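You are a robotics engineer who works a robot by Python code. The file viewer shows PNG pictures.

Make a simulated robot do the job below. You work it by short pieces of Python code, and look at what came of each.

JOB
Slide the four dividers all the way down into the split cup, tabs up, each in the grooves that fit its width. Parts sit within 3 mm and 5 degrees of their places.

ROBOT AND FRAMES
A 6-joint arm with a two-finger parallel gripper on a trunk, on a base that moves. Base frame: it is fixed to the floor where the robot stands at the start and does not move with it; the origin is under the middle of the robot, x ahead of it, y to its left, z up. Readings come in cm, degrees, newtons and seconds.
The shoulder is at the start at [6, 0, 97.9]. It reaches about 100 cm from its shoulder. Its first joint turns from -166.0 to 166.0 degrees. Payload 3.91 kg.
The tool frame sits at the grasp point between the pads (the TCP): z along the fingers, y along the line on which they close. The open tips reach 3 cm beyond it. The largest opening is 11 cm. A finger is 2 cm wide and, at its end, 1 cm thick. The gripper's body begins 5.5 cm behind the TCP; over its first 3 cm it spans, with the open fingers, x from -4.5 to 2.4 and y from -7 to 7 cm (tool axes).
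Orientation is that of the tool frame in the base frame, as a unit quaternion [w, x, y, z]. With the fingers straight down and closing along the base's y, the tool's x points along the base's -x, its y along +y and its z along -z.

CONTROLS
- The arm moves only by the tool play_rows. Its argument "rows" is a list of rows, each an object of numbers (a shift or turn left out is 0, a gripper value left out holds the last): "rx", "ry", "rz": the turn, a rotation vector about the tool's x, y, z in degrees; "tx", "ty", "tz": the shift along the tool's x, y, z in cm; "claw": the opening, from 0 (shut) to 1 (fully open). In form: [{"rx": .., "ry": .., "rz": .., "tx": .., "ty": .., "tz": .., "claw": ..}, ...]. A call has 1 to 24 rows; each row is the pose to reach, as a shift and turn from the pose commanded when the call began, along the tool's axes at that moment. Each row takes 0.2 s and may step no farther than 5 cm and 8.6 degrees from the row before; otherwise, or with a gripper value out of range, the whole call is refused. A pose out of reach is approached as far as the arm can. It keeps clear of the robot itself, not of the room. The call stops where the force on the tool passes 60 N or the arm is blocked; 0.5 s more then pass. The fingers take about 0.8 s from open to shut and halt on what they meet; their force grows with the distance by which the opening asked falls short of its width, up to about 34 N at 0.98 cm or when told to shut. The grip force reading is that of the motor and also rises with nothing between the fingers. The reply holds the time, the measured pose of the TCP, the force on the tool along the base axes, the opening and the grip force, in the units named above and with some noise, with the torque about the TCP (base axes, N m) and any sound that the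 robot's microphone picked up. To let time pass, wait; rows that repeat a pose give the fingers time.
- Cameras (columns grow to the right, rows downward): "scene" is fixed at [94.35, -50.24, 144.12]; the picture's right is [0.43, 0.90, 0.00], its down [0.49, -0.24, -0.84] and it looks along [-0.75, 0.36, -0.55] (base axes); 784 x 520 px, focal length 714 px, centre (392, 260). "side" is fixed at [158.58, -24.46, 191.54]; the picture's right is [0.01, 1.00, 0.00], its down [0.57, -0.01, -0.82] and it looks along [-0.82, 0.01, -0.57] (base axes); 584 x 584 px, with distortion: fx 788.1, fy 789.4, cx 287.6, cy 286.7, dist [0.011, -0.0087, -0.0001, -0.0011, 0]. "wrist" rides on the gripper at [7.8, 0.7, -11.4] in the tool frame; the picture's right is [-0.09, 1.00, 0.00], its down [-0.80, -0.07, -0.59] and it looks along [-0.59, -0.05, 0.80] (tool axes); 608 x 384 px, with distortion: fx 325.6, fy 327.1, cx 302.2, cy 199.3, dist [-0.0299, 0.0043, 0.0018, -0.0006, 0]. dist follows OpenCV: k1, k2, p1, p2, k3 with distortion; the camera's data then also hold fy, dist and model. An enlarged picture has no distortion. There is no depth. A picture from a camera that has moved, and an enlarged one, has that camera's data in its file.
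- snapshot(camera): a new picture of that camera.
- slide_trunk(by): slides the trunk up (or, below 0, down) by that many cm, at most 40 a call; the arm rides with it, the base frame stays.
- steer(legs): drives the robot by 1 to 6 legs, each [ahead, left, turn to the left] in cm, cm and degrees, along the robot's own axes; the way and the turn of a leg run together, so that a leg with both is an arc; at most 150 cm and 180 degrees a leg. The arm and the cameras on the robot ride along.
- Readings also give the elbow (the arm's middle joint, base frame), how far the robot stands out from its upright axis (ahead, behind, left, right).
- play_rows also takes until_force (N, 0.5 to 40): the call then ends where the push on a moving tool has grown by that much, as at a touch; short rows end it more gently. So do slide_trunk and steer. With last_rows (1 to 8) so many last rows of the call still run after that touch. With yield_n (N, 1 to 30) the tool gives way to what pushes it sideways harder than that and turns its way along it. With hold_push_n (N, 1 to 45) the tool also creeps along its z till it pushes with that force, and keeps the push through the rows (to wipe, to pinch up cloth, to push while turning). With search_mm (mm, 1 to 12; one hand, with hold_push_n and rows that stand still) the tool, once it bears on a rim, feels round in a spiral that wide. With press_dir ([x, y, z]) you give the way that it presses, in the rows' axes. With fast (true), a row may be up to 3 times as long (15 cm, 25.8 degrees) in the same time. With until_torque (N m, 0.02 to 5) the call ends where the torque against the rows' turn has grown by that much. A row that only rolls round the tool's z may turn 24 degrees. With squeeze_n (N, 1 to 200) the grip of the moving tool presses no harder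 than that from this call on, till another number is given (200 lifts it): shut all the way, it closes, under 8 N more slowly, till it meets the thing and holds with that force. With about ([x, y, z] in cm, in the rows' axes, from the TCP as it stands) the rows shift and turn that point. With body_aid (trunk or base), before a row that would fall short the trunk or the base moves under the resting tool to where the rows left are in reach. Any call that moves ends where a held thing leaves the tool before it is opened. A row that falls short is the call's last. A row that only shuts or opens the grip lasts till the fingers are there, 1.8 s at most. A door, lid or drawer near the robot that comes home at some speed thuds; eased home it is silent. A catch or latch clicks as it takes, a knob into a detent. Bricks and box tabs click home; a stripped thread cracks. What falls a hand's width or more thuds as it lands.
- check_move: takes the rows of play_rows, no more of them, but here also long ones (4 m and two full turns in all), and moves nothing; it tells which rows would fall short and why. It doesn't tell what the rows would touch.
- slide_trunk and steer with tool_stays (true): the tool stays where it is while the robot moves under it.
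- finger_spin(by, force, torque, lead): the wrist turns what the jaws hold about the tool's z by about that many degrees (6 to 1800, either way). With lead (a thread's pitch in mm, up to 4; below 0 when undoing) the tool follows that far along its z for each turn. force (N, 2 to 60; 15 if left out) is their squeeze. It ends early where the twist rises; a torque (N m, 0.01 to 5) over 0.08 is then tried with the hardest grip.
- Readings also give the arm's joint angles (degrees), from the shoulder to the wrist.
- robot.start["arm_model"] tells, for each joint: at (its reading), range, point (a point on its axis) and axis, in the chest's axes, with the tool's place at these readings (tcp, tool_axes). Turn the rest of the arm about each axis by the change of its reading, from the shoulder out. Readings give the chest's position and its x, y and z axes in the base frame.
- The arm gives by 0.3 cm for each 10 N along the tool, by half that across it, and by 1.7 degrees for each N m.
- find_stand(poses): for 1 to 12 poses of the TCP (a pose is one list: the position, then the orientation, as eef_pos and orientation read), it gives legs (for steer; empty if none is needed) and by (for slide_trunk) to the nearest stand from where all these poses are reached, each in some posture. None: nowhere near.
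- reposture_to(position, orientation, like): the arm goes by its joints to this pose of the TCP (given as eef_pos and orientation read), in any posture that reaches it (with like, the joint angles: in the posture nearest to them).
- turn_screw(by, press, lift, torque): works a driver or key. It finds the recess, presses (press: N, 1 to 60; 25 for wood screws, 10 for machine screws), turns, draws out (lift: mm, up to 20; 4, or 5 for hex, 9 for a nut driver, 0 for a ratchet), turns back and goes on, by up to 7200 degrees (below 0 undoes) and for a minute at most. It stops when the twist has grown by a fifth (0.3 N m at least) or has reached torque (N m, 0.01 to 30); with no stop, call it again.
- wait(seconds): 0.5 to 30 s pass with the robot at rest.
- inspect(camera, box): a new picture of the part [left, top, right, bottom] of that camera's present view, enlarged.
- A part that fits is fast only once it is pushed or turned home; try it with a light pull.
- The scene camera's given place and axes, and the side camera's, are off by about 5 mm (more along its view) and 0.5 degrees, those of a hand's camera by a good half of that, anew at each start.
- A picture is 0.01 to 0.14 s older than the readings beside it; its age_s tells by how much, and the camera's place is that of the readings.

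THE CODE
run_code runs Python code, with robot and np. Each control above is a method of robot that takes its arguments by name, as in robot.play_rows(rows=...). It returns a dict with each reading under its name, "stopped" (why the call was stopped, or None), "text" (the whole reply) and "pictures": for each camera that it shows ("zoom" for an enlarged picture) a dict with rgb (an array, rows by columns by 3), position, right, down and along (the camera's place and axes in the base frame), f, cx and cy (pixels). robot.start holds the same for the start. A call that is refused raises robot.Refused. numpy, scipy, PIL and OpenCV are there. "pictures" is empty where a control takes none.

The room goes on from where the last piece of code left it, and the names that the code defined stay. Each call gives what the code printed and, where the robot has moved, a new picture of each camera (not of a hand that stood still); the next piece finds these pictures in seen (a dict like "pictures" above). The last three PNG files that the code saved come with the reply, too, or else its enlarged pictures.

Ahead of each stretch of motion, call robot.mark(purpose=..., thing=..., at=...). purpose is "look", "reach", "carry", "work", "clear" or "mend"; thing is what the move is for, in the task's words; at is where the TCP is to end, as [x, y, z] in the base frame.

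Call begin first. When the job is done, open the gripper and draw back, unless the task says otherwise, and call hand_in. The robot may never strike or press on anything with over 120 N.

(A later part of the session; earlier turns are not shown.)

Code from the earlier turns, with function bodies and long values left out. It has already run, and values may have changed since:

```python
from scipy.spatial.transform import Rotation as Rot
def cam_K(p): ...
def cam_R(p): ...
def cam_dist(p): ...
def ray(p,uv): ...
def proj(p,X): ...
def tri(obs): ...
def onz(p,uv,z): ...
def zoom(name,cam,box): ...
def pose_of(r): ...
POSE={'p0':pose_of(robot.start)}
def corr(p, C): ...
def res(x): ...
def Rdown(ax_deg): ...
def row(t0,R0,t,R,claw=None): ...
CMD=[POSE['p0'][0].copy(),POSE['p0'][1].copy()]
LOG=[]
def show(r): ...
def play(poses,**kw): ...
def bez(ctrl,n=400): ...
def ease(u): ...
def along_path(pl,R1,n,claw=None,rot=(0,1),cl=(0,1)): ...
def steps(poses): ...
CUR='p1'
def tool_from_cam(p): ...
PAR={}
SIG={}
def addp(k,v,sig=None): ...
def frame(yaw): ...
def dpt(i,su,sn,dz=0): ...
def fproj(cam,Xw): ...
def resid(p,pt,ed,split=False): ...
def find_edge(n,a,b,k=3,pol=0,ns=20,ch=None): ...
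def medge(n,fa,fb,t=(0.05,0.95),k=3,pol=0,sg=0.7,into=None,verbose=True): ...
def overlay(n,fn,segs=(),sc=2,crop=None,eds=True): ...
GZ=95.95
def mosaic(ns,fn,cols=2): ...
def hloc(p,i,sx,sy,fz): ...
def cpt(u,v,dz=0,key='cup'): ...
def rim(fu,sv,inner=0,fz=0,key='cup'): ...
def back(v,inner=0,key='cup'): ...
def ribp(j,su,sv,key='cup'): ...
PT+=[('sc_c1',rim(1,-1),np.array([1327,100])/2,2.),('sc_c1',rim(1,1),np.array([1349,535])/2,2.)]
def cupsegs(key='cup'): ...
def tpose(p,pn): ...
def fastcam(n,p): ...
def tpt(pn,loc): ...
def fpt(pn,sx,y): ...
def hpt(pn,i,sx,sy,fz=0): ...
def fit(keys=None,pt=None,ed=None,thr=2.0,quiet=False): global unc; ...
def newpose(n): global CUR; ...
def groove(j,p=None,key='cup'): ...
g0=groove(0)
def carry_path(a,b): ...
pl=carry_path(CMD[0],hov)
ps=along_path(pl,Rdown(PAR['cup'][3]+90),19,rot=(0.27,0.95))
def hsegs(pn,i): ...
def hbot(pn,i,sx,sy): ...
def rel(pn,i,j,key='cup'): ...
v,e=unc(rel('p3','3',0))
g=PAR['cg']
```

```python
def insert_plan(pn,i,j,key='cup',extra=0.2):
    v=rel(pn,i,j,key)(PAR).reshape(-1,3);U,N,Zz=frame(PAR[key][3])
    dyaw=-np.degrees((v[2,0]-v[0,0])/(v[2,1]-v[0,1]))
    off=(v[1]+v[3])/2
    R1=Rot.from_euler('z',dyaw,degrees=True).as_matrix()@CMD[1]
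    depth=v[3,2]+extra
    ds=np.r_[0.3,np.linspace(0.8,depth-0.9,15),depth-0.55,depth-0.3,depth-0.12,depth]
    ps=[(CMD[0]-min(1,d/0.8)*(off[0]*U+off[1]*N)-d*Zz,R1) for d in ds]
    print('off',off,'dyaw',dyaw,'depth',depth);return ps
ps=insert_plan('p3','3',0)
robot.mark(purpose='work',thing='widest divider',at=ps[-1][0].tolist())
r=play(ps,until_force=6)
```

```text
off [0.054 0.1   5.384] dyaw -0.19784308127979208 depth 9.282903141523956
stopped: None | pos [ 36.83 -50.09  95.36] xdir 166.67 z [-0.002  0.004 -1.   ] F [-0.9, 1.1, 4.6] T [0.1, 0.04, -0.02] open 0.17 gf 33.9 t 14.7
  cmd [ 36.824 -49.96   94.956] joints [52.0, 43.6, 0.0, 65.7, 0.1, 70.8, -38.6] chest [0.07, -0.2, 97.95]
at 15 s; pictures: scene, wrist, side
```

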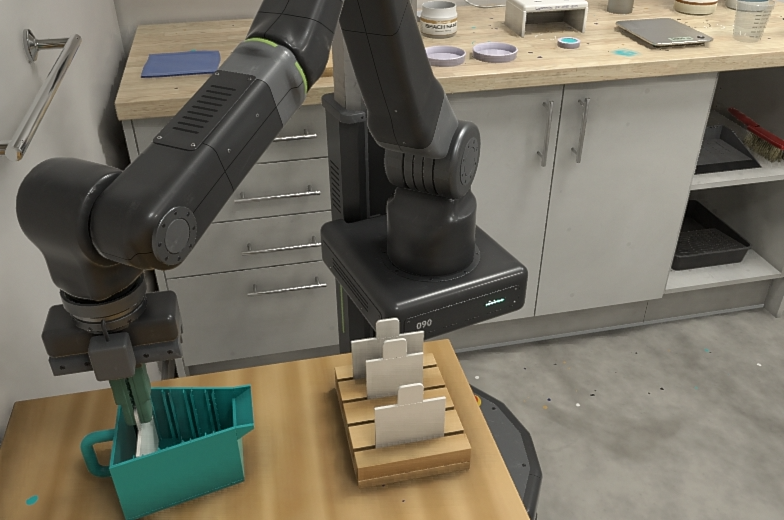

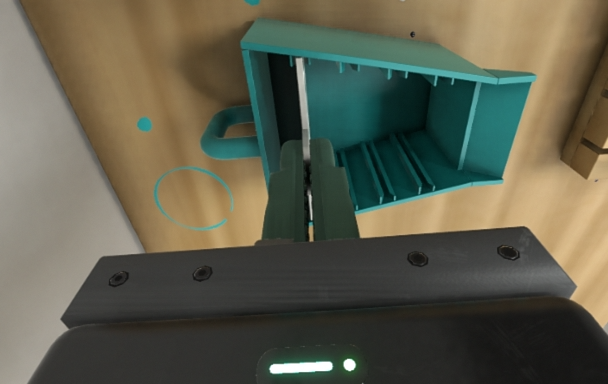

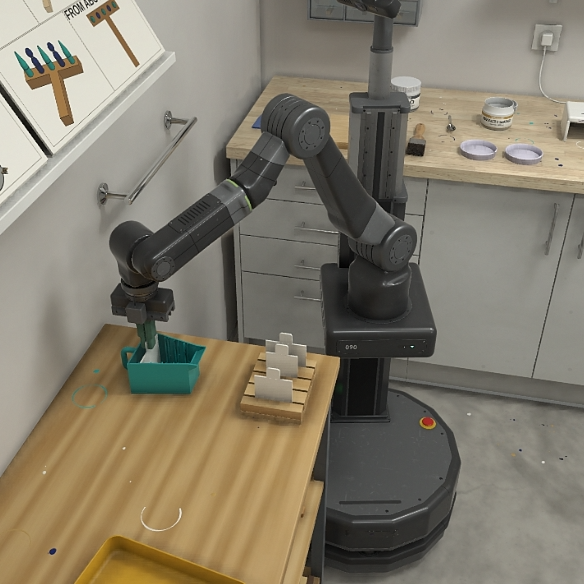

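```python
print(r['text'])
newpose('p4')
zoom('w4_a','wrist',[240,30,360,106]);zoom('sc4','scene',[105,378,255,477]);zoom('sd4','side',[113,315,211,413])
overlay('sc4','o2.png',cupsegs());mosaic(['w4_a','sd4'],'o1.png')
```

```text
time_s: 14.7
eef_pos: [36.83, -50.09, 95.36]
orientation: [-0.001, 0.116, 0.993, 0.002]
force: [-0.9, 1.1, 4.6]
wrist_torque: [0.1, 0.04, -0.02]
opening: 0.17
gripper_force: 33.9
joint angles: [52.0, 43.6, 0.0, 65.7, 0.1, 70.8, -38.6]
elbow: [21.67, -20.54, 132.58]
joints allow a turn about the tool's z of: [210.0, -130.0]
trunk travel left (down, up): [-39.4, 14.6]
robot x, y, heading: [-0.23, -0.1, 0.2]
stands out: [47.3, 28.0, 28.0, 56.1]
chest position: [0.07, -0.2, 97.95]
chest axes: [[1.0, 0.0, -0.0004], [0.0, 1.0, 0.0014], [0.0004, -0.0014, 1.0]]
p4 [ 36.824 -49.96   94.956] cam reading vs cmd [-0.005 -0.055  0.235] [-0.312  0.039 -0.257]
at 15 s; pictures: o2.png, o1.png
```

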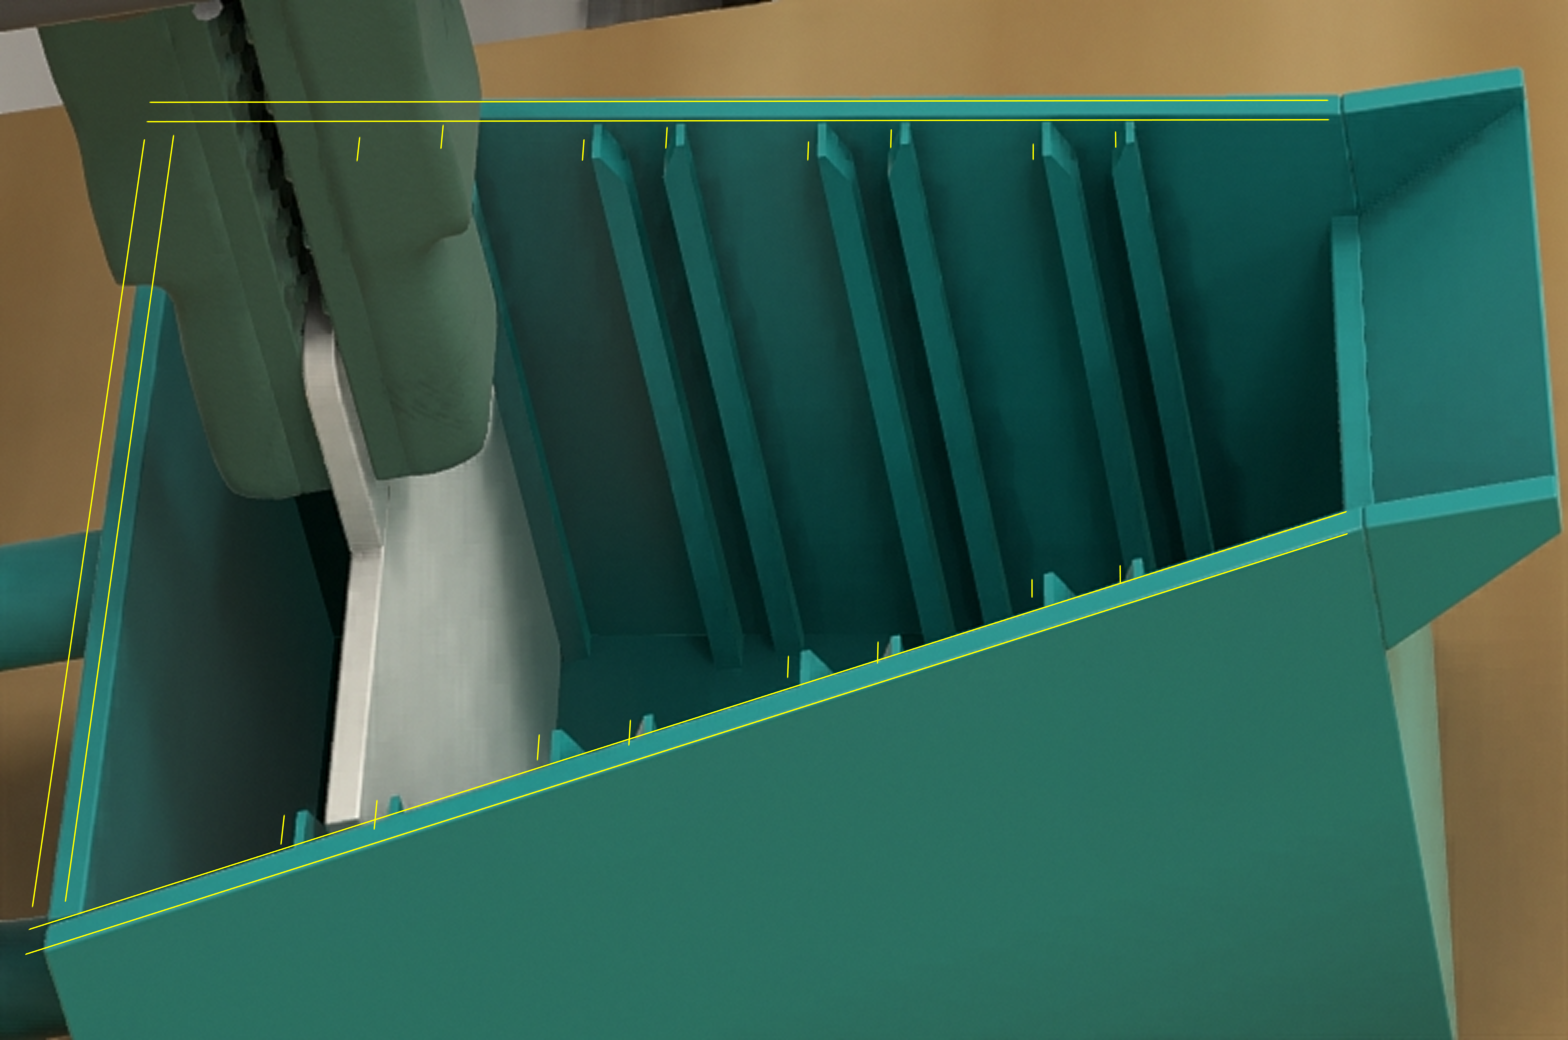

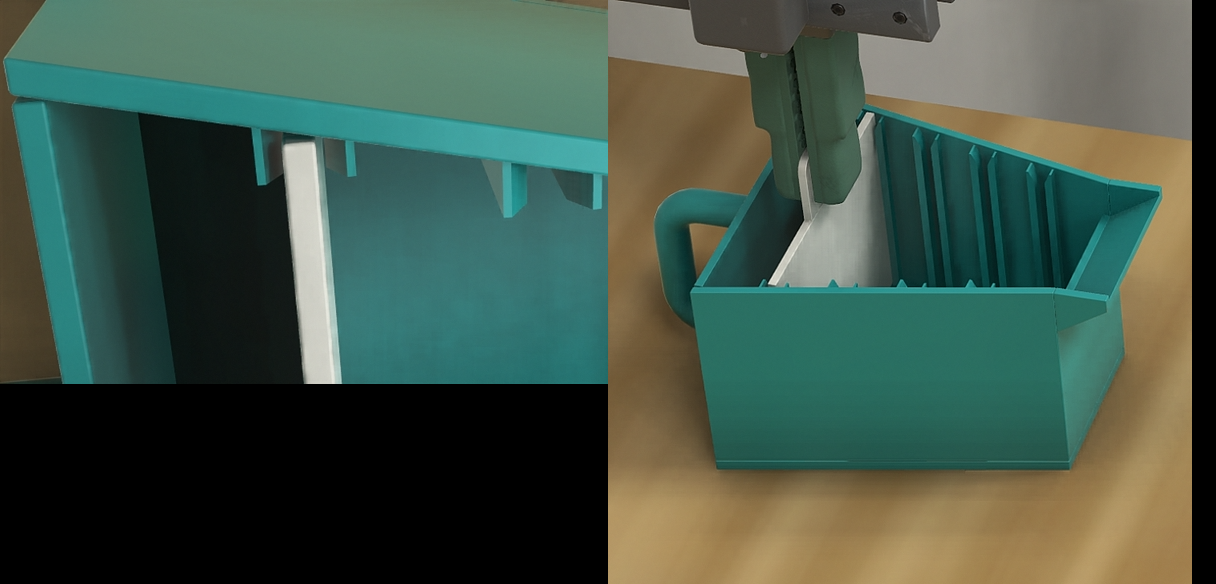

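```python
def newcup(key,prev,d=(0,0,0)):
    c=PAR[prev].copy();U,N,_=frame(c[3]);c[:3]+=d[0]*U+d[1]*N;c[3]+=d[2];addp(key,c,[1,1,0.005,2])
newcup('cup1','cup',(0.15,0,0))
pt=[('sc4',ribp(j,su,sv,'cup1'),np.array(uv)/2,1.) for j,su,sv,uv in [(0,-1,1,(302,811)),(0,1,1,(396,796)),(1,-1,1,(557,730)),(1,1,1,(649,715)),(3,-1,1,(1049,573)),(3,1,1,(1138,559)),(1,-1,-1,(597,157)),(3,1,-1,(1130,143))]]
SIG['ep4'][:]=[.3,.3,.3,.3,.3,.3]
pt+=[('sc4',hpt('p4','3',-1,-1),np.array([326,823])/2,1.),('sc4',hpt('p4','3',-1,1),np.array([358,819])/2,1.),('w4_a',hpt('p4','3',1,-1),np.array([284,144.]),1.),('w4_a',hpt('p4','3',1,1),np.array([315,141.]),1.)]
pt+=[('w4_a',ribp(j,su,-1,'cup1'),np.array(uv,float),1.) for j,su,uv in [(0,-1,(262,185)),(0,1,(351,176)),(1,-1,(508,218)),(1,1,(597,209))]]
fit(['cup1','ep4'],pt,[])
ed=[]
for n,sv,t in (('sc4',-1,(0.35,0.95)),('sc4',1,(0.05,0.95)),('w4_a',-1,(0.03,0.42)),('sd4',1,(0.05,0.95)),('sd4',-1,(0.35,0.95))):
    for inn in(0,1):medge(n,rim(0,sv,inn,key='cup1'),rim(1,sv,inn,key='cup1'),t=t,k=2.5,into=ed)
fit(['cup1','ep4'],pt,ed)
print(PAR['cup1']-PAR['cup'],groove(0,key='cup1')-groove(0))
print(rel('p4','3',0,'cup1')(PAR).reshape(-1,3))
# floor depth from the inner corner of the cup in the first picture
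for dz in(7.2,7.4,7.6):print(dz,fproj(fastcam('sc_c1',PAR),cpt(0.28,-5.2,-dz)(PAR))*2)
```

```text
cost 6.630783529169326 n 42
  cup1 [ 36.34  -52.2    91.565  76.559] +- [0.014 0.008 0.005 0.102]
  ep4 [0.017 0.127 0.209 0.066 0.038 0.326] +- [0.015 0.02  0.021 0.277 0.268 0.117]
  out 10 w4_a [284.0, 144.0] [-2.088  1.836]
cost 11.90931659246402 n 62
  cup1 [ 36.35  -52.204  91.565  76.637] +- [0.009 0.007 0.005 0.06 ]
  ep4 [ 0.023  0.118  0.213  0.097 -0.024  0.373] +- [0.012 0.018 0.02  0.263 0.265 0.088]
  out 10 w4_a [284.0, 144.0] [-2.088  1.836]
  out 20 w4_a [[43.0, 62.0], [552.0, 133.0]] [-1.044 -1.406]
[ 0.033  0.145 -0.     0.232] [ 0.023  0.148 -0.   ]
[[-0.043 -4.636 -7.388]
 [-0.041 -0.016 -7.387]
 [-0.038  4.603 -7.385]
 [-0.042 -0.018  0.012]]
7.2 [318.662 627.564]
7.4 [322.432 640.899]
7.6 [326.191 654.197]
at 15 s; pictures: none, as the robot has not moved
```

```python
def release(thing,h=4.2):
    a=CMD[0].copy();R=CMD[1].copy()
    robot.mark(purpose='clear',thing=thing,at=(a+[0,0,h]).tolist())
    return play([(a,R,0.12)]+[(a+[0,0,d],R,0.12) for d in (0.5,1.5,2.9,h)])
zoom('sc_r2','scene',[310,305,490,495])
for i in '124':
    for fa,fb in((dpt(i,1,1,-0.2),dpt(i,1,1,-2)),(dpt(i,-0.95,-1),dpt(i,-0.55,-1))):
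        cam=fastcam('sc_r2',PAR);a,b=fproj(cam,fa(PAR)),fproj(cam,fb(PAR));print(i,(find_edge('sc_r2',a,b,k=3)[0]-[a,b]).mean(0))
r=release('widest divider')
```

```text
1 [0.092 0.002]
1 [-0.065 -0.45 ]
2 [-0.214 -0.006]
2 [-0.039 -0.261]
4 [-0.042 -0.002]
4 [-0.027 -0.167]
stopped: None | pos [ 36.9  -50.    99.11] xdir 166.67 z [-0.002  0.002 -1.   ] F [-0.8, -0.1, 0.8] T [0.0, -0.02, 0.02] open 1.27 gf 0.0 t 16.9
  cmd [ 36.824 -49.96   99.156] joints [51.9, 41.2, 0.0, 63.1, 0.0, 75.8, -38.5] chest [0.09, -0.21, 97.94]
at 17 s; pictures: scene, wrist, side, 045_zoom.png
```

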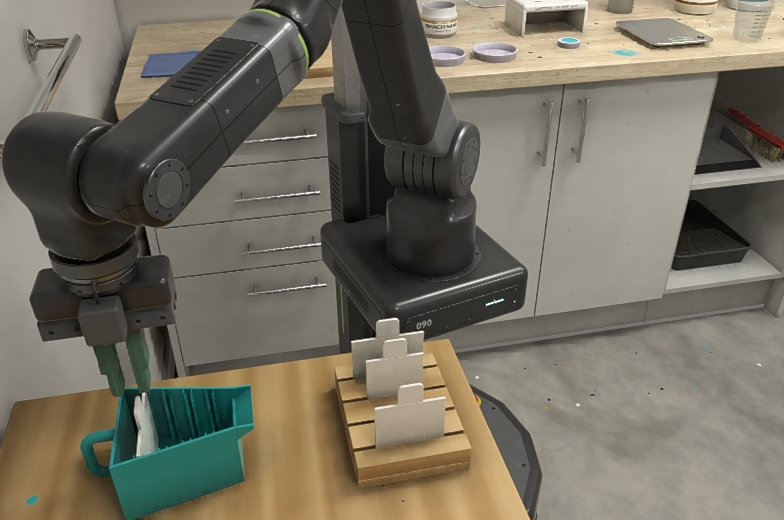

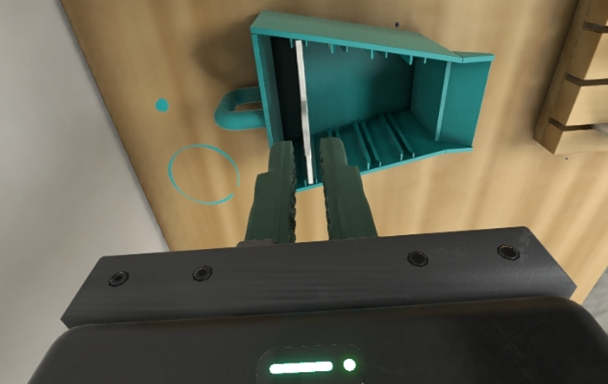

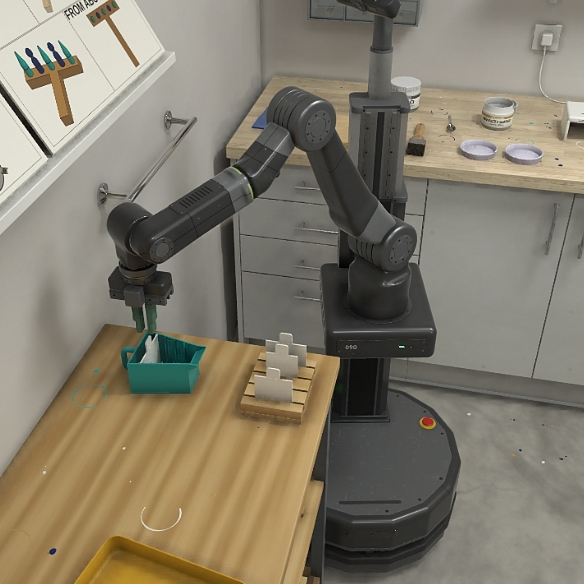

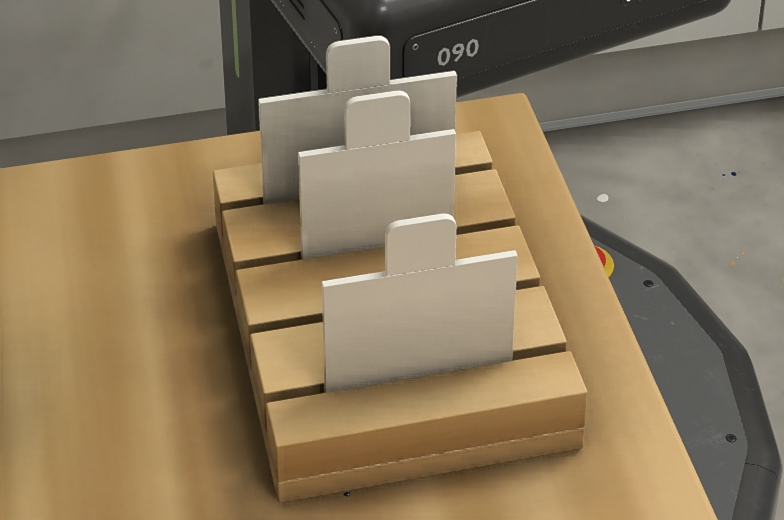

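```python
def fetch(i,thing):
    g=np.array([PAR['d'+i][0]+0.02,PAR['d'+i][1],GZ]);Rg=Rdown(256.5);a=CMD[0].copy();top=g+[0,0,3.6]
    pl=np.vstack([bez([a,a+[0,2,3.5],top+[0,-6,3.5],top+[0,0,3.5],top])[:-1],np.linspace(top,g,30)])
    ps=along_path(pl,Rg,19,claw=0.22,rot=(0,0.84),cl=(0.05,0.5));print(steps(ps))
    robot.mark(purpose='reach',thing=thing,at=g.tolist())
    return play(ps+[(g,Rg,0.0)])
r=fetch('1','second widest divider')
```

```text
(np.float64(2.0012366838491955), np.float64(6.537574480157304))
stopped: None | pos [ 36.67 -22.62  96.04] xdir 256.60 z [ 0.002  0.004 -1.   ] F [0.4, -0.3, -0.9] T [0.01, 0.03, 0.03] open 0.19 gf 34.3 t 21.8
  cmd [ 36.798 -22.589  95.95 ] joints [26.6, 19.7, 0.0, 102.7, 0.1, 57.6, -103.1] chest [-0.06, -0.1, 97.78]
at 22 s; pictures: scene, wrist, side
```

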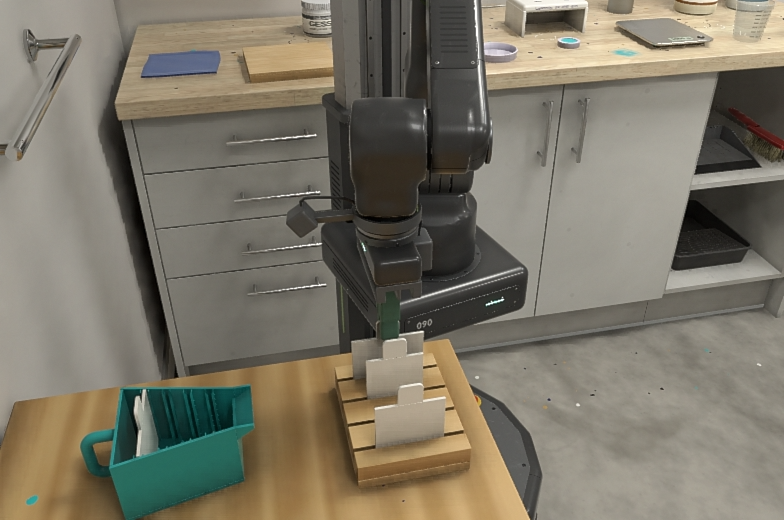

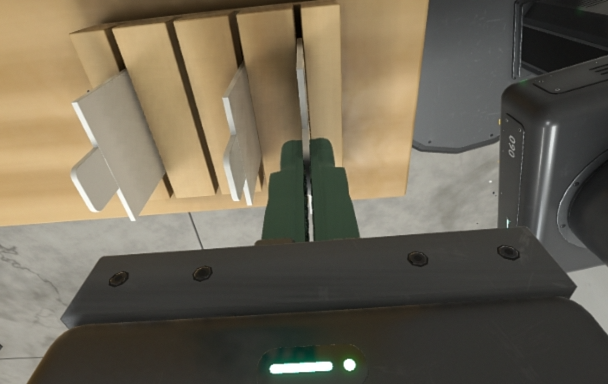

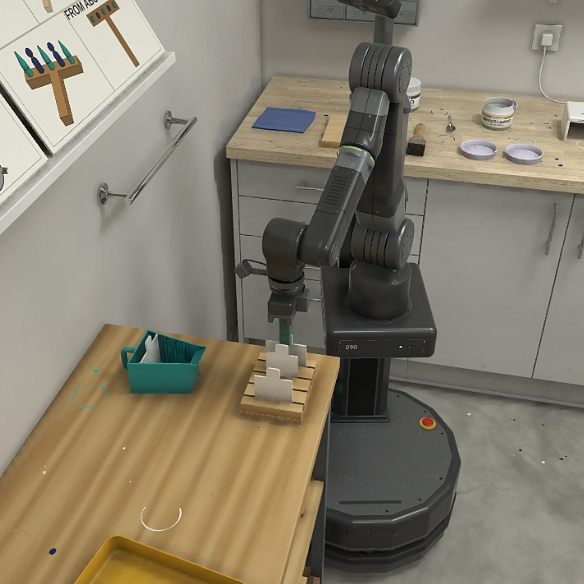

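```python
def carry(j,key,thing):
    g=groove(j,key=key);U,N,_=frame(PAR[key][3])
    hov=g+[0,0,12.6]-0.07*N-0.07*U
    ps=along_path(carry_path(CMD[0],hov),Rdown(PAR[key][3]+90-0.2),19,rot=(0.27,0.95));print(steps(ps))
    robot.mark(purpose='carry',thing=thing,at=[float(hov[0]),float(hov[1]),95.1])
    return play(ps)
r=carry(1,'cup1','second widest divider')
```

```text
(np.float64(2.244046409157941), np.float64(8.061894804612582))
stopped: None | pos [ 37.35 -47.78 104.2 ] xdir 166.33 z [ 0.002  0.004 -1.   ] F [0.4, -0.5, -1.1] T [0.01, 0.02, -0.01] open 0.19 gf 34.0 t 26.0
  cmd [ 37.346 -47.709 104.165] joints [50.2, 36.8, 0.0, 62.1, 0.2, 81.1, -36.6] chest [0.08, -0.16, 97.94]
at 26 s; pictures: scene, wrist, side
```

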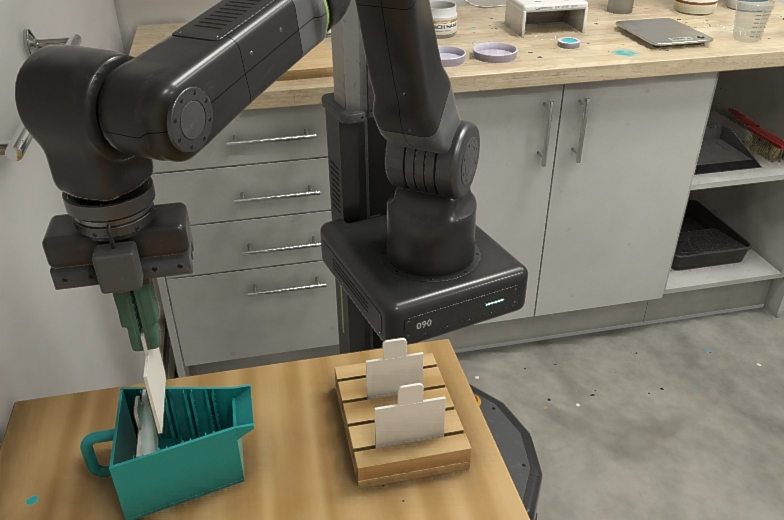

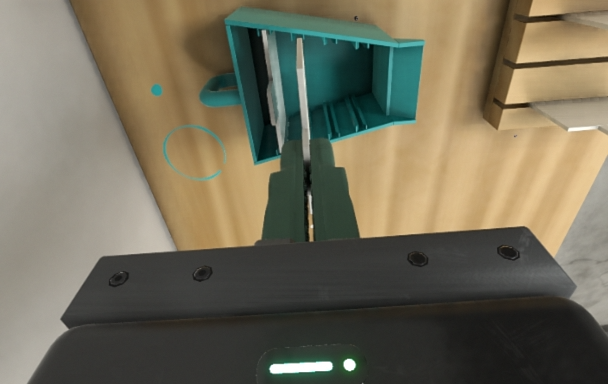

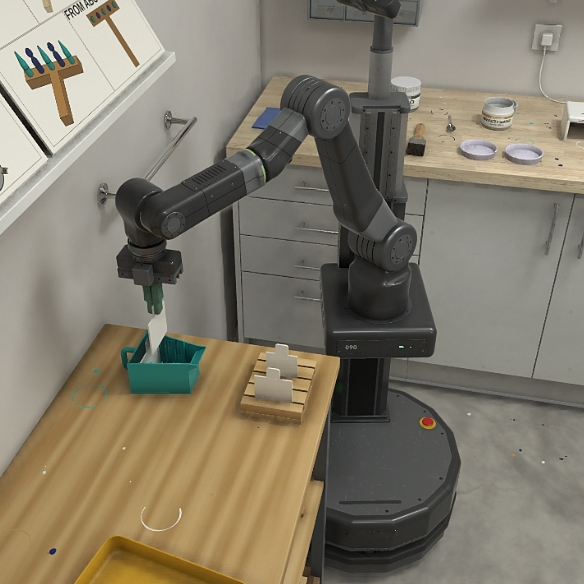

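```python
def hover_pics(pn,i,key):
    newpose(pn);addp('h'+i,PAR['h3'].copy(),[.3,.03,.3,.4,.7,.4]);SIG['e'+pn][:3]=0.1
    zoom('w'+pn,'wrist',[250,0,370,76]);zoom('wc'+pn,'wrist',[300,85,420,161]);zoom('sc'+pn,'scene',[90,335,270,470]);zoom('sd'+pn,'side',[110,290,210,390])
def hover_over(pn,i,key):
    sg=cupsegs(key)+hsegs(pn,i)
    overlay('w'+pn,'o1.png',sg);overlay('sc'+pn,'o2.png',sg);overlay('sd'+pn,'o3.png',sg)
hover_pics('p5','1','cup1');hover_over('p5','1','cup1')
```

```text
p5 [ 37.346 -47.709 104.165] cam reading vs cmd [ 0.077 -0.034 -0.003] [-0.251 -0.032  0.311]
at 26 s; pictures: o1.png, o2.png, o3.png
```

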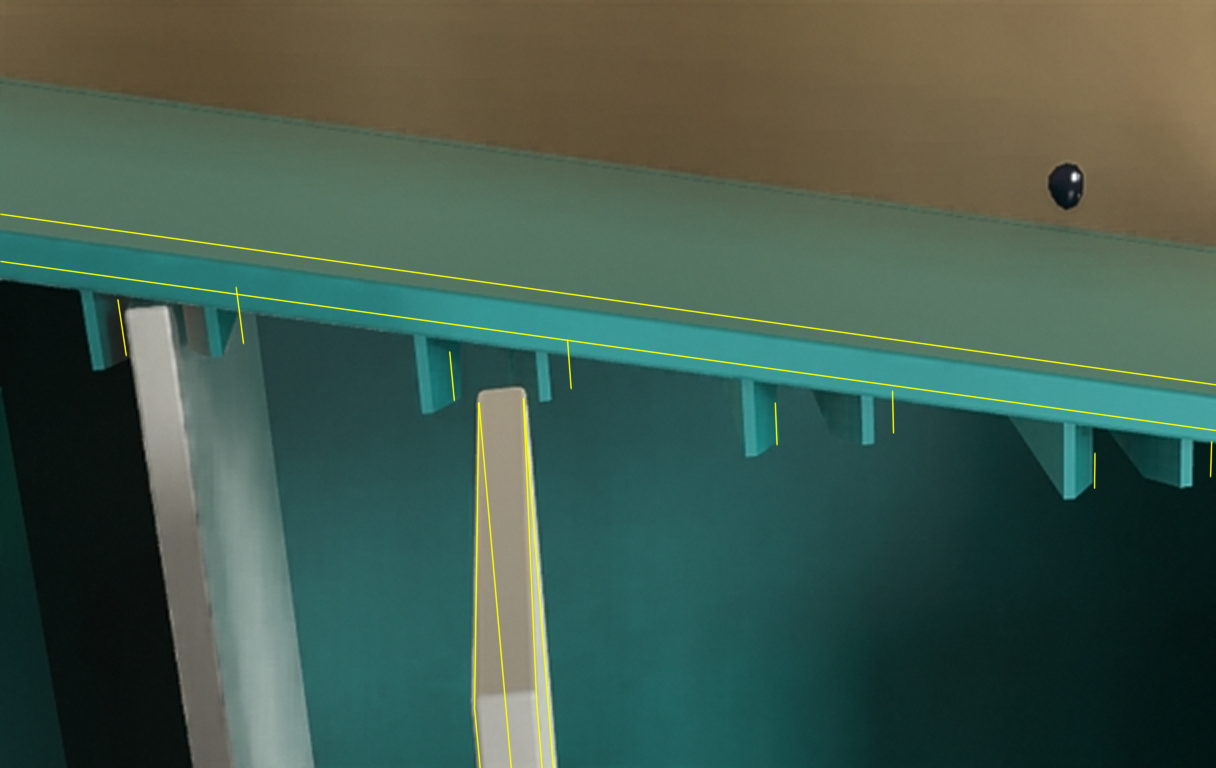

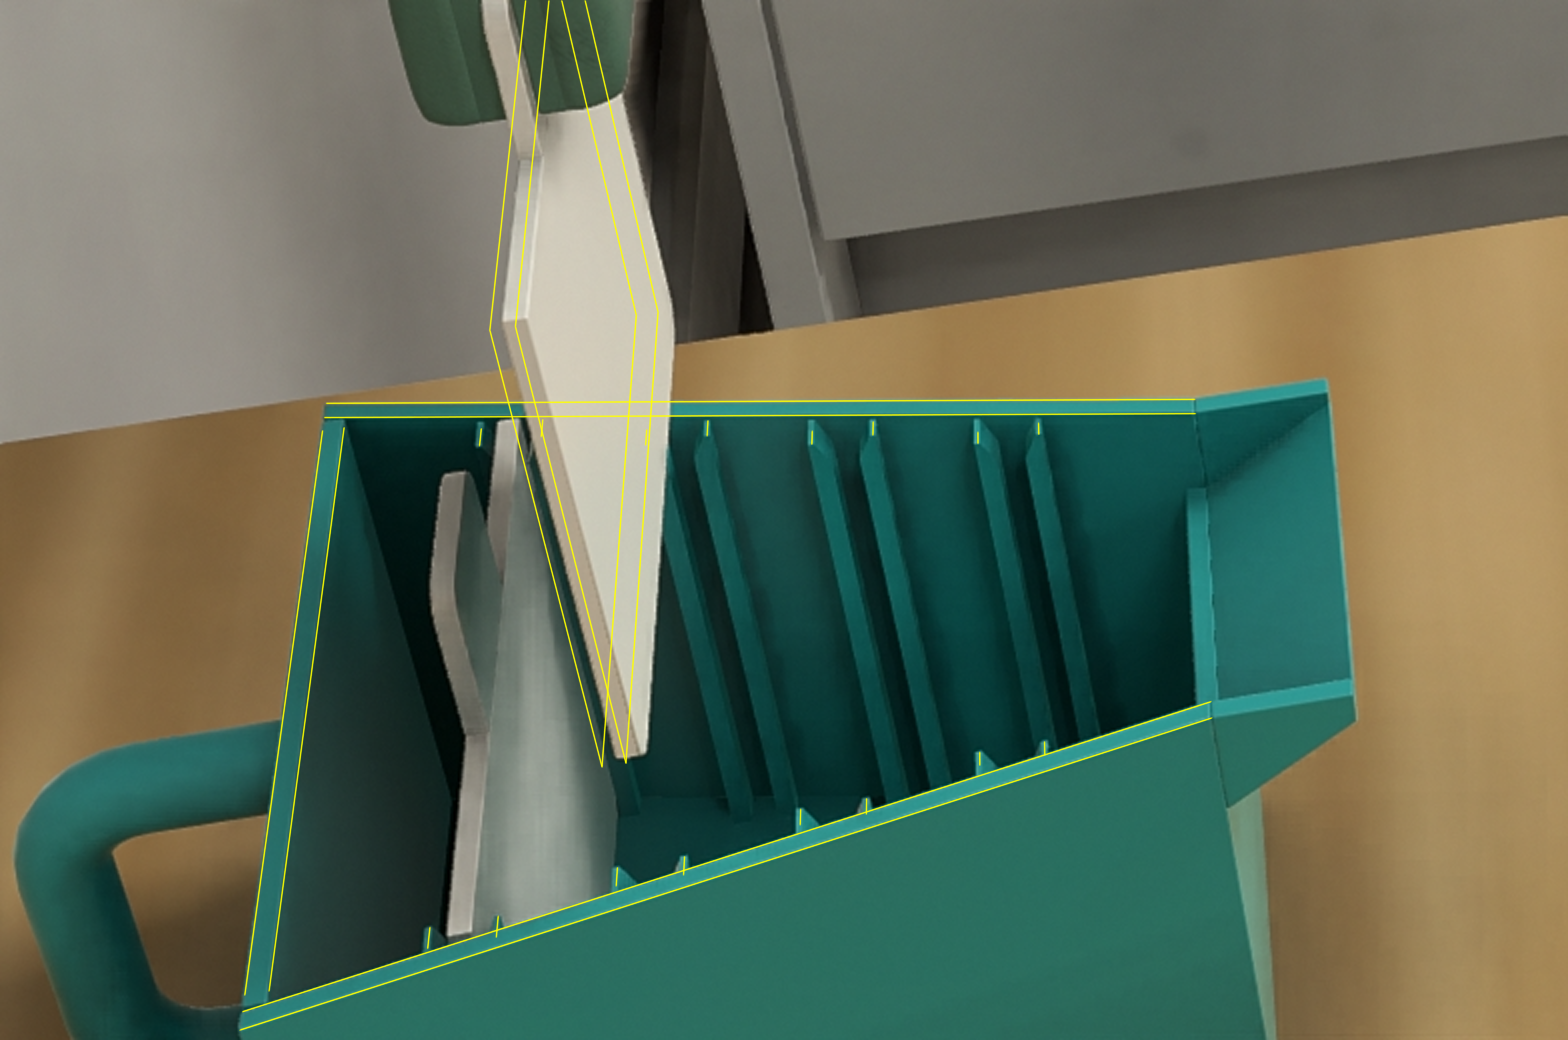

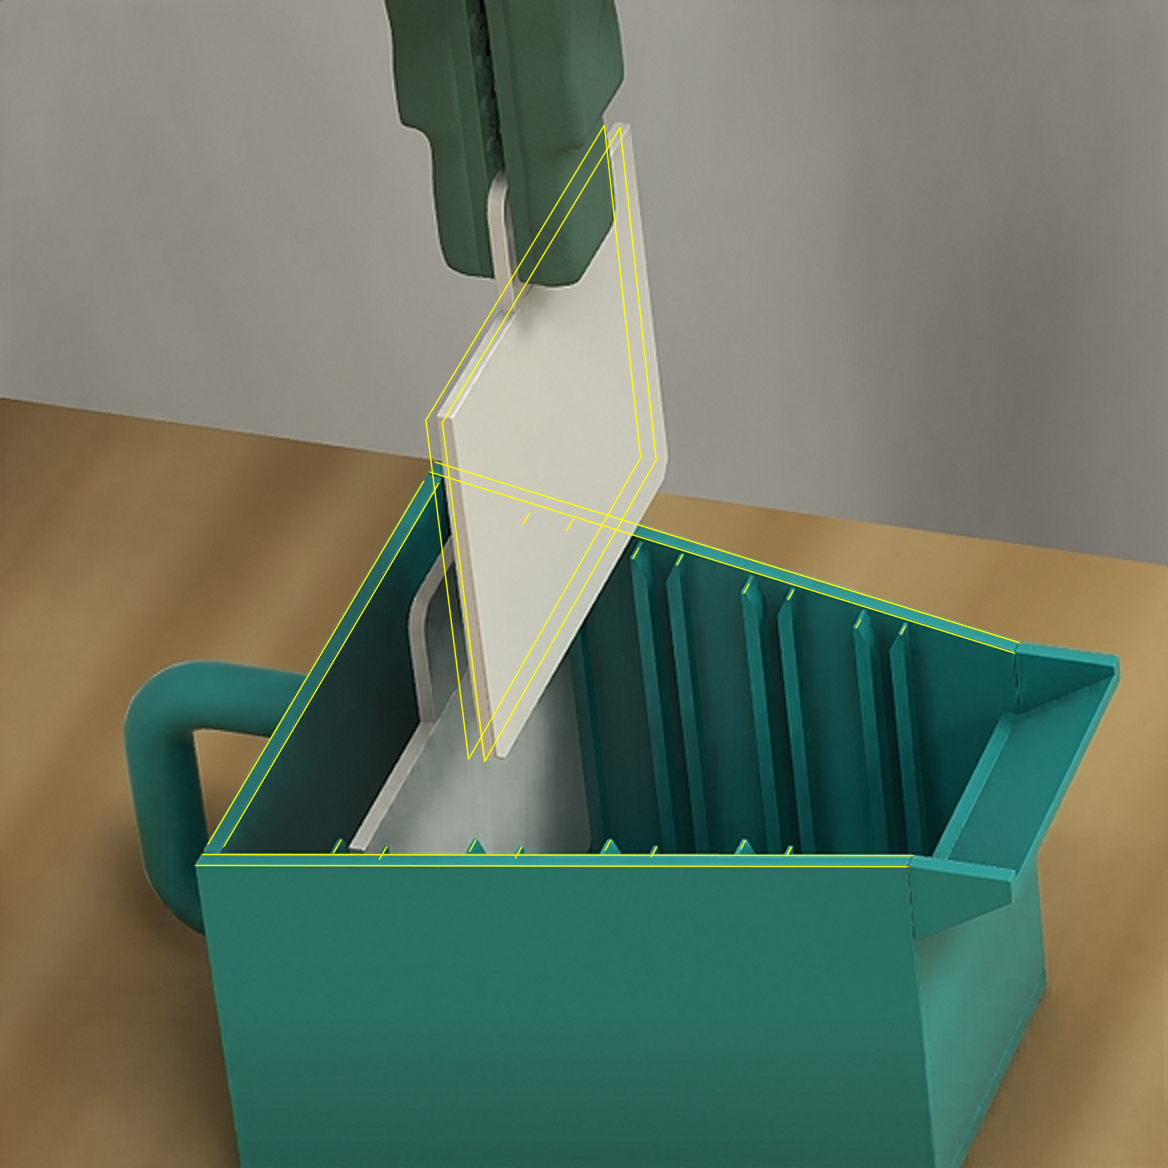

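```python
def hover_fit(pn,i,key,hp,rp):
    pt=[(c+pn,hpt(pn,i,sx,sy,fz),np.array(uv)/2,1.) for c,sx,sy,fz,uv in hp]+[(c+pn,ribp(j,su,sv,key),np.array(uv)/2,1.) for c,j,su,sv,uv in rp]
    ks=['e'+pn,'h'+i,key];fit(ks,pt,[],quiet=True);ed=[]
    for n in('sc'+pn,'sd'+pn):
        medge(n,hpt(pn,i,1,1,0.6),hpt(pn,i,1,1,1),k=3,into=ed)
        medge(n,hpt(pn,i,-1,-1,0.2),hpt(pn,i,-1,-1,0.75),k=2.5,into=ed)
        medge(n,hbot(pn,i,-0.1,1),hbot(pn,i,0.8,1),k=3,into=ed)
        for inn in(0,1):medge(n,rim(0,1,inn,key=key),rim(1,1,inn,key=key),k=2.5,into=ed)
    fit(ks,pt,ed);v,e=unc(rel(pn,i,{'3':0,'1':1,'4':2,'2':3}[i],key));print(np.c_[v.reshape(-1,3),e.reshape(-1,3)])
hover_fit('p5','1','cup1',
 [('w',1,-1,1,(478,391)),('w',1,1,1,(523,387)),('w',1,-1,0,(473,697)),('w',1,1,0,(535,691)),
  ('sc',-1,-1,0,(503,322)),('sc',-1,1,0,(528,319)),('sc',-1,-1,1,(617,758)),('sc',-1,1,1,(640,755)),('sd',-1,-1,0,(437,415)),('sd',-1,1,0,(453,417))],
 [('w',0,-1,-1,(99,370)),('w',1,-1,-1,(428,413)),('w',1,1,-1,(545,401)),('w',2,-1,-1,(752,457)),('w',2,1,-1,(868,444)),('w',3,-1,-1,(1070,499)),('w',3,1,-1,(1186,487)),
  ('sc',0,-1,1,(429,927)),('sc',1,-1,1,(617,867)),('sc',3,-1,1,(979,752)),('sc',3,1,1,(1045,741)),('sc',0,-1,-1,(480,446)),('sc',2,-1,-1,(811,444)),('sc',3,-1,-1,(978,443))])
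print(PAR['ep3'],PAR['ep4'])
for r_ in LOG: print(r_['eef_pos'],r_['chest position'],r_['chest axes'][2])
```

```text
cost 4.741404924246652 n 64
cost 6.562857532557966 n 84
  ep5 [-0.015  0.15  -0.07   0.108 -0.023 -0.049] +- [0.026 0.018 0.045 0.086 0.102 0.086]
  h1 [0.025 0.01  3.521 0.04  0.054 0.066] +- [0.012 0.009 0.048 0.071 0.078 0.107]
  cup1 [ 36.353 -52.212  91.565  76.726] +- [0.012 0.008 0.005 0.072]
[[ 0.135 -4.281  1.614  0.009  0.01   0.023]
 [ 0.106 -0.149  1.61   0.009  0.01   0.018]
 [ 0.077  3.983  1.606  0.014  0.01   0.015]
 [ 0.097 -0.142  9.009  0.012  0.014  0.018]]
[ 0.029  0.008  0.001  0.089 -0.001  0.109] [ 0.023  0.118  0.213  0.097 -0.024  0.373]
[43.52, -24.26, 101.16] [0.02, -0.08, 97.85] [0.0006, -0.0006, 1.0]
[43.75, -24.4, 96.01] [0.03, -0.09, 97.85] [0.0008, -0.0007, 1.0]
[36.94, -50.13, 104.46] [0.09, -0.22, 97.94] [0.0007, -0.0017, 1.0]
[36.83, -50.09, 95.36] [0.07, -0.2, 97.95] [0.0004, -0.0014, 1.0]
[36.9, -50.0, 99.11] [0.09, -0.21, 97.94] [0.0006, -0.0016, 1.0]
[36.67, -22.62, 96.04] [-0.06, -0.1, 97.78] [0.0005, -0.0006, 1.0]
[37.35, -47.78, 104.2] [0.08, -0.16, 97.94] [0.0007, -0.0015, 1.0]
at 26 s; pictures: none, as the robot has not moved
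```

```python
ps=insert_plan('p5','1',1,'cup1')
robot.mark(purpose='work',thing='second widest divider',at=ps[-1][0].tolist())
r=play(ps,until_force=6)
def seat_pics(pn,key):
    global CUR
    CUR=pn;POSE[pn]=(CMD[0].copy(),CMD[1].copy());addp('e'+pn,np.zeros(6),0.3)
    zoom('w'+pn,'wrist',[240,40,360,116]);zoom('sc'+pn,'scene',[105,378,255,477]);zoom('sd'+pn,'side',[113,315,211,413])
    overlay('sc'+pn,'o2.png',cupsegs(key));mosaic(['w'+pn,'sd'+pn],'o1.png')
seat_pics('p6','cup1')
```

```text
off [ 0.101 -0.145  5.309] dyaw 0.4037060017623747 depth 9.208680140264729
stopped: None | pos [ 37.4  -47.9   95.18] xdir 166.79 z [ 0.005  0.006 -1.   ] F [0.0, 1.4, 3.4] T [0.09, -0.04, 0.02] open 0.19 gf 33.8 t 30.4
  cmd [ 37.464 -47.841  94.956] joints [50.3, 41.8, 0.0, 69.0, 0.3, 69.3, -37.2] chest [0.08, -0.15, 97.94]
at 30 s; pictures: scene, wrist, side, o2.png, o1.png
```

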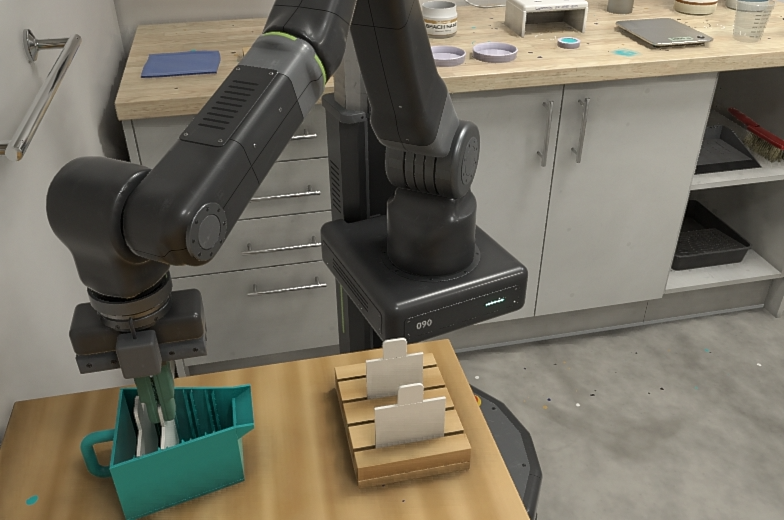

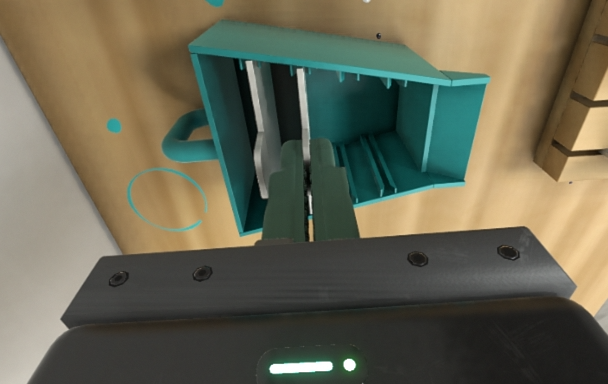

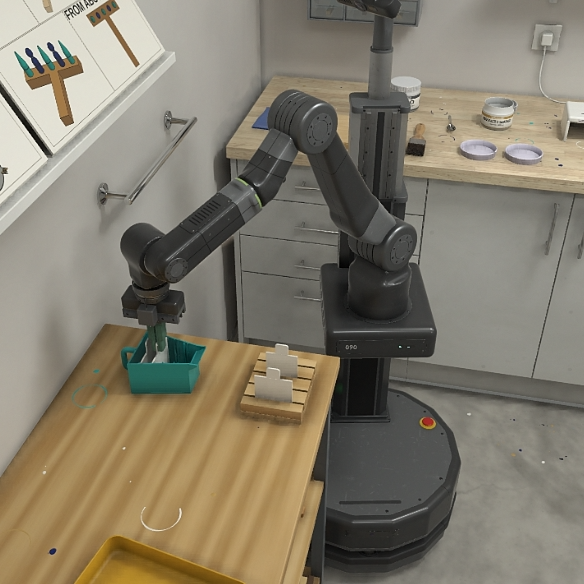

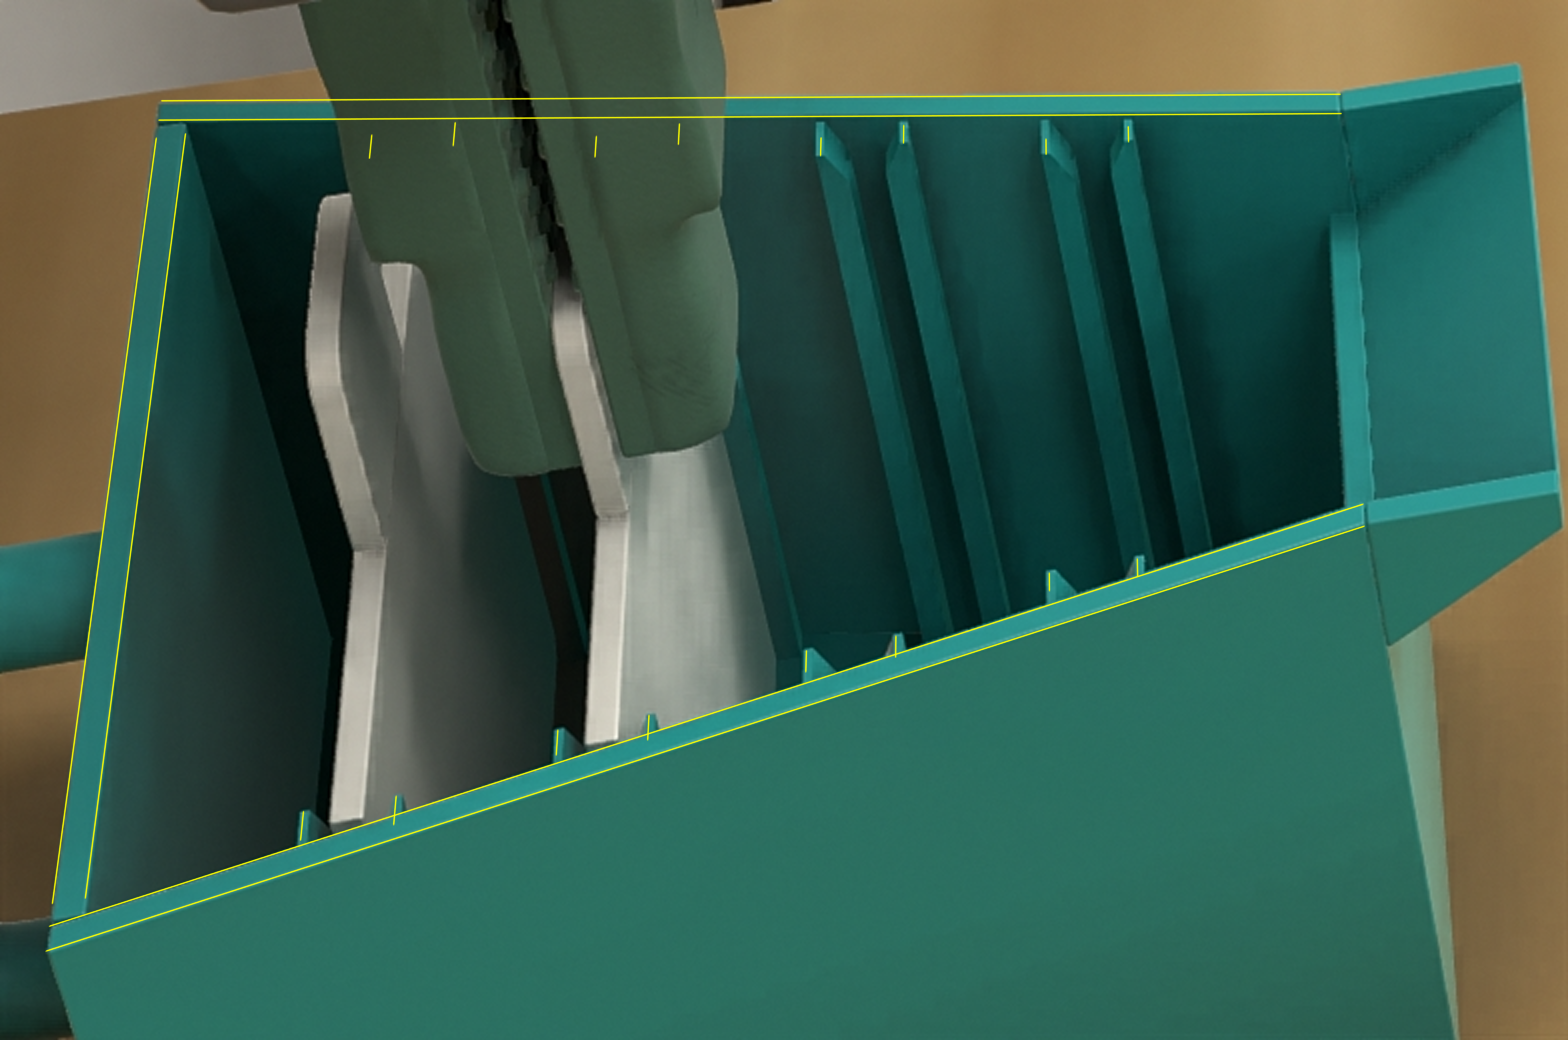

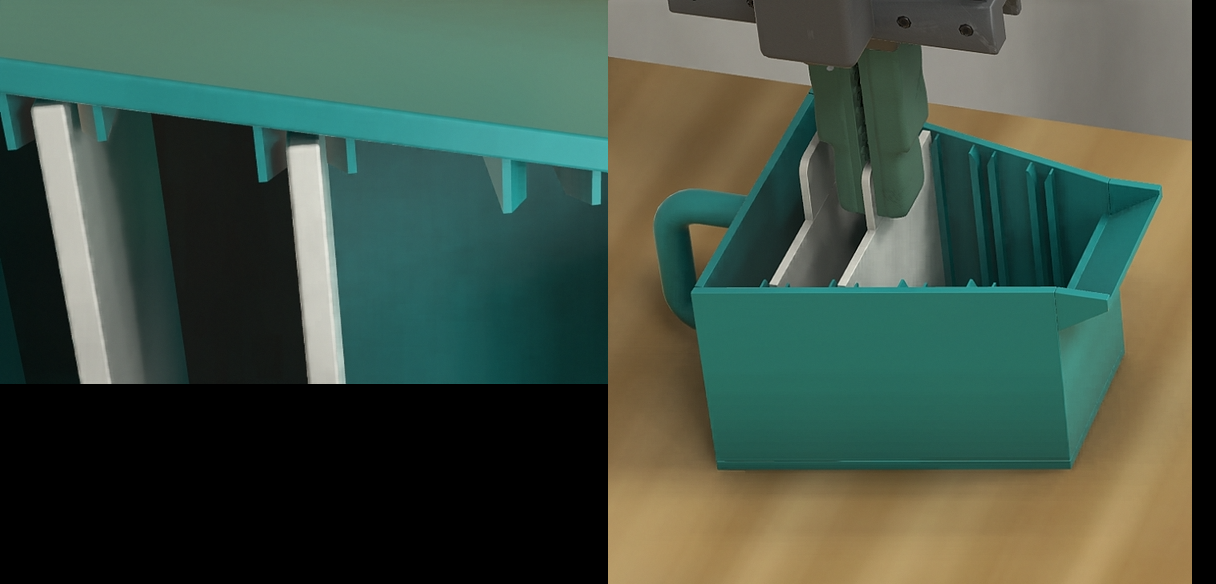

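```python
def rack_check(ids):
    zoom('sc_r2','scene',[310,305,490,495]);m=0
    for i in ids:
        for fa,fb in((dpt(i,1,1,-0.2),dpt(i,1,1,-2)),(dpt(i,-0.95,-1),dpt(i,-0.55,-1))):
            cam=fastcam('sc_r2',PAR);a,b=fproj(cam,fa(PAR)),fproj(cam,fb(PAR));q,mad,st=find_edge('sc_r2',a,b,k=3);d=(q-[a,b]).mean(0);print(i,d,mad,st);m=max(m,np.abs(d).max(),0 if st>2 else 9)
    return m
assert rack_check('24')<2
r=release('second widest divider');assert r['stopped'] is None
r=fetch('4','third widest divider')
```

```text
2 [-0.211 -0.005] 0.0638824815328059 20.83608161640094
2 [-0.024 -0.162] 0.16342117233539952 57.172224959635045
4 [-0.042 -0.002] 0.27835599542989276 12.228134657632431
4 [-0.024 -0.152] 0.11887760745984284 85.94445757451042
stopped: None | pos [ 37.52 -47.89  99.17] xdir 166.79 z [-0.002  0.    -1.   ] F [-0.9, 0.3, 0.0] T [0.01, -0.02, -0.02] open 1.3 gf 0.0 t 32.1
  cmd [ 37.464 -47.841  99.156] joints [50.0, 39.3, 0.0, 66.5, -0.1, 74.1, -36.8] chest [0.09, -0.17, 97.93]
(np.float64(1.8531038586998192), np.float64(6.497041736111461))
stopped: None | pos [ 47.29 -25.03  96.03] xdir 256.28 z [ 0.001 -0.004 -1.   ] F [0.1, 0.4, 0.1] T [-0.02, 0.01, 0.01] open 0.2 gf 34.0 t 36.9
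  cmd [ 47.246 -25.092  95.95 ] joints [23.4, 30.9, 0.0, 86.1, -0.2, 62.8, -99.6] chest [0.02, -0.04, 97.86]
at 37 s; pictures: scene, wrist, side, 061_zoom.png
```

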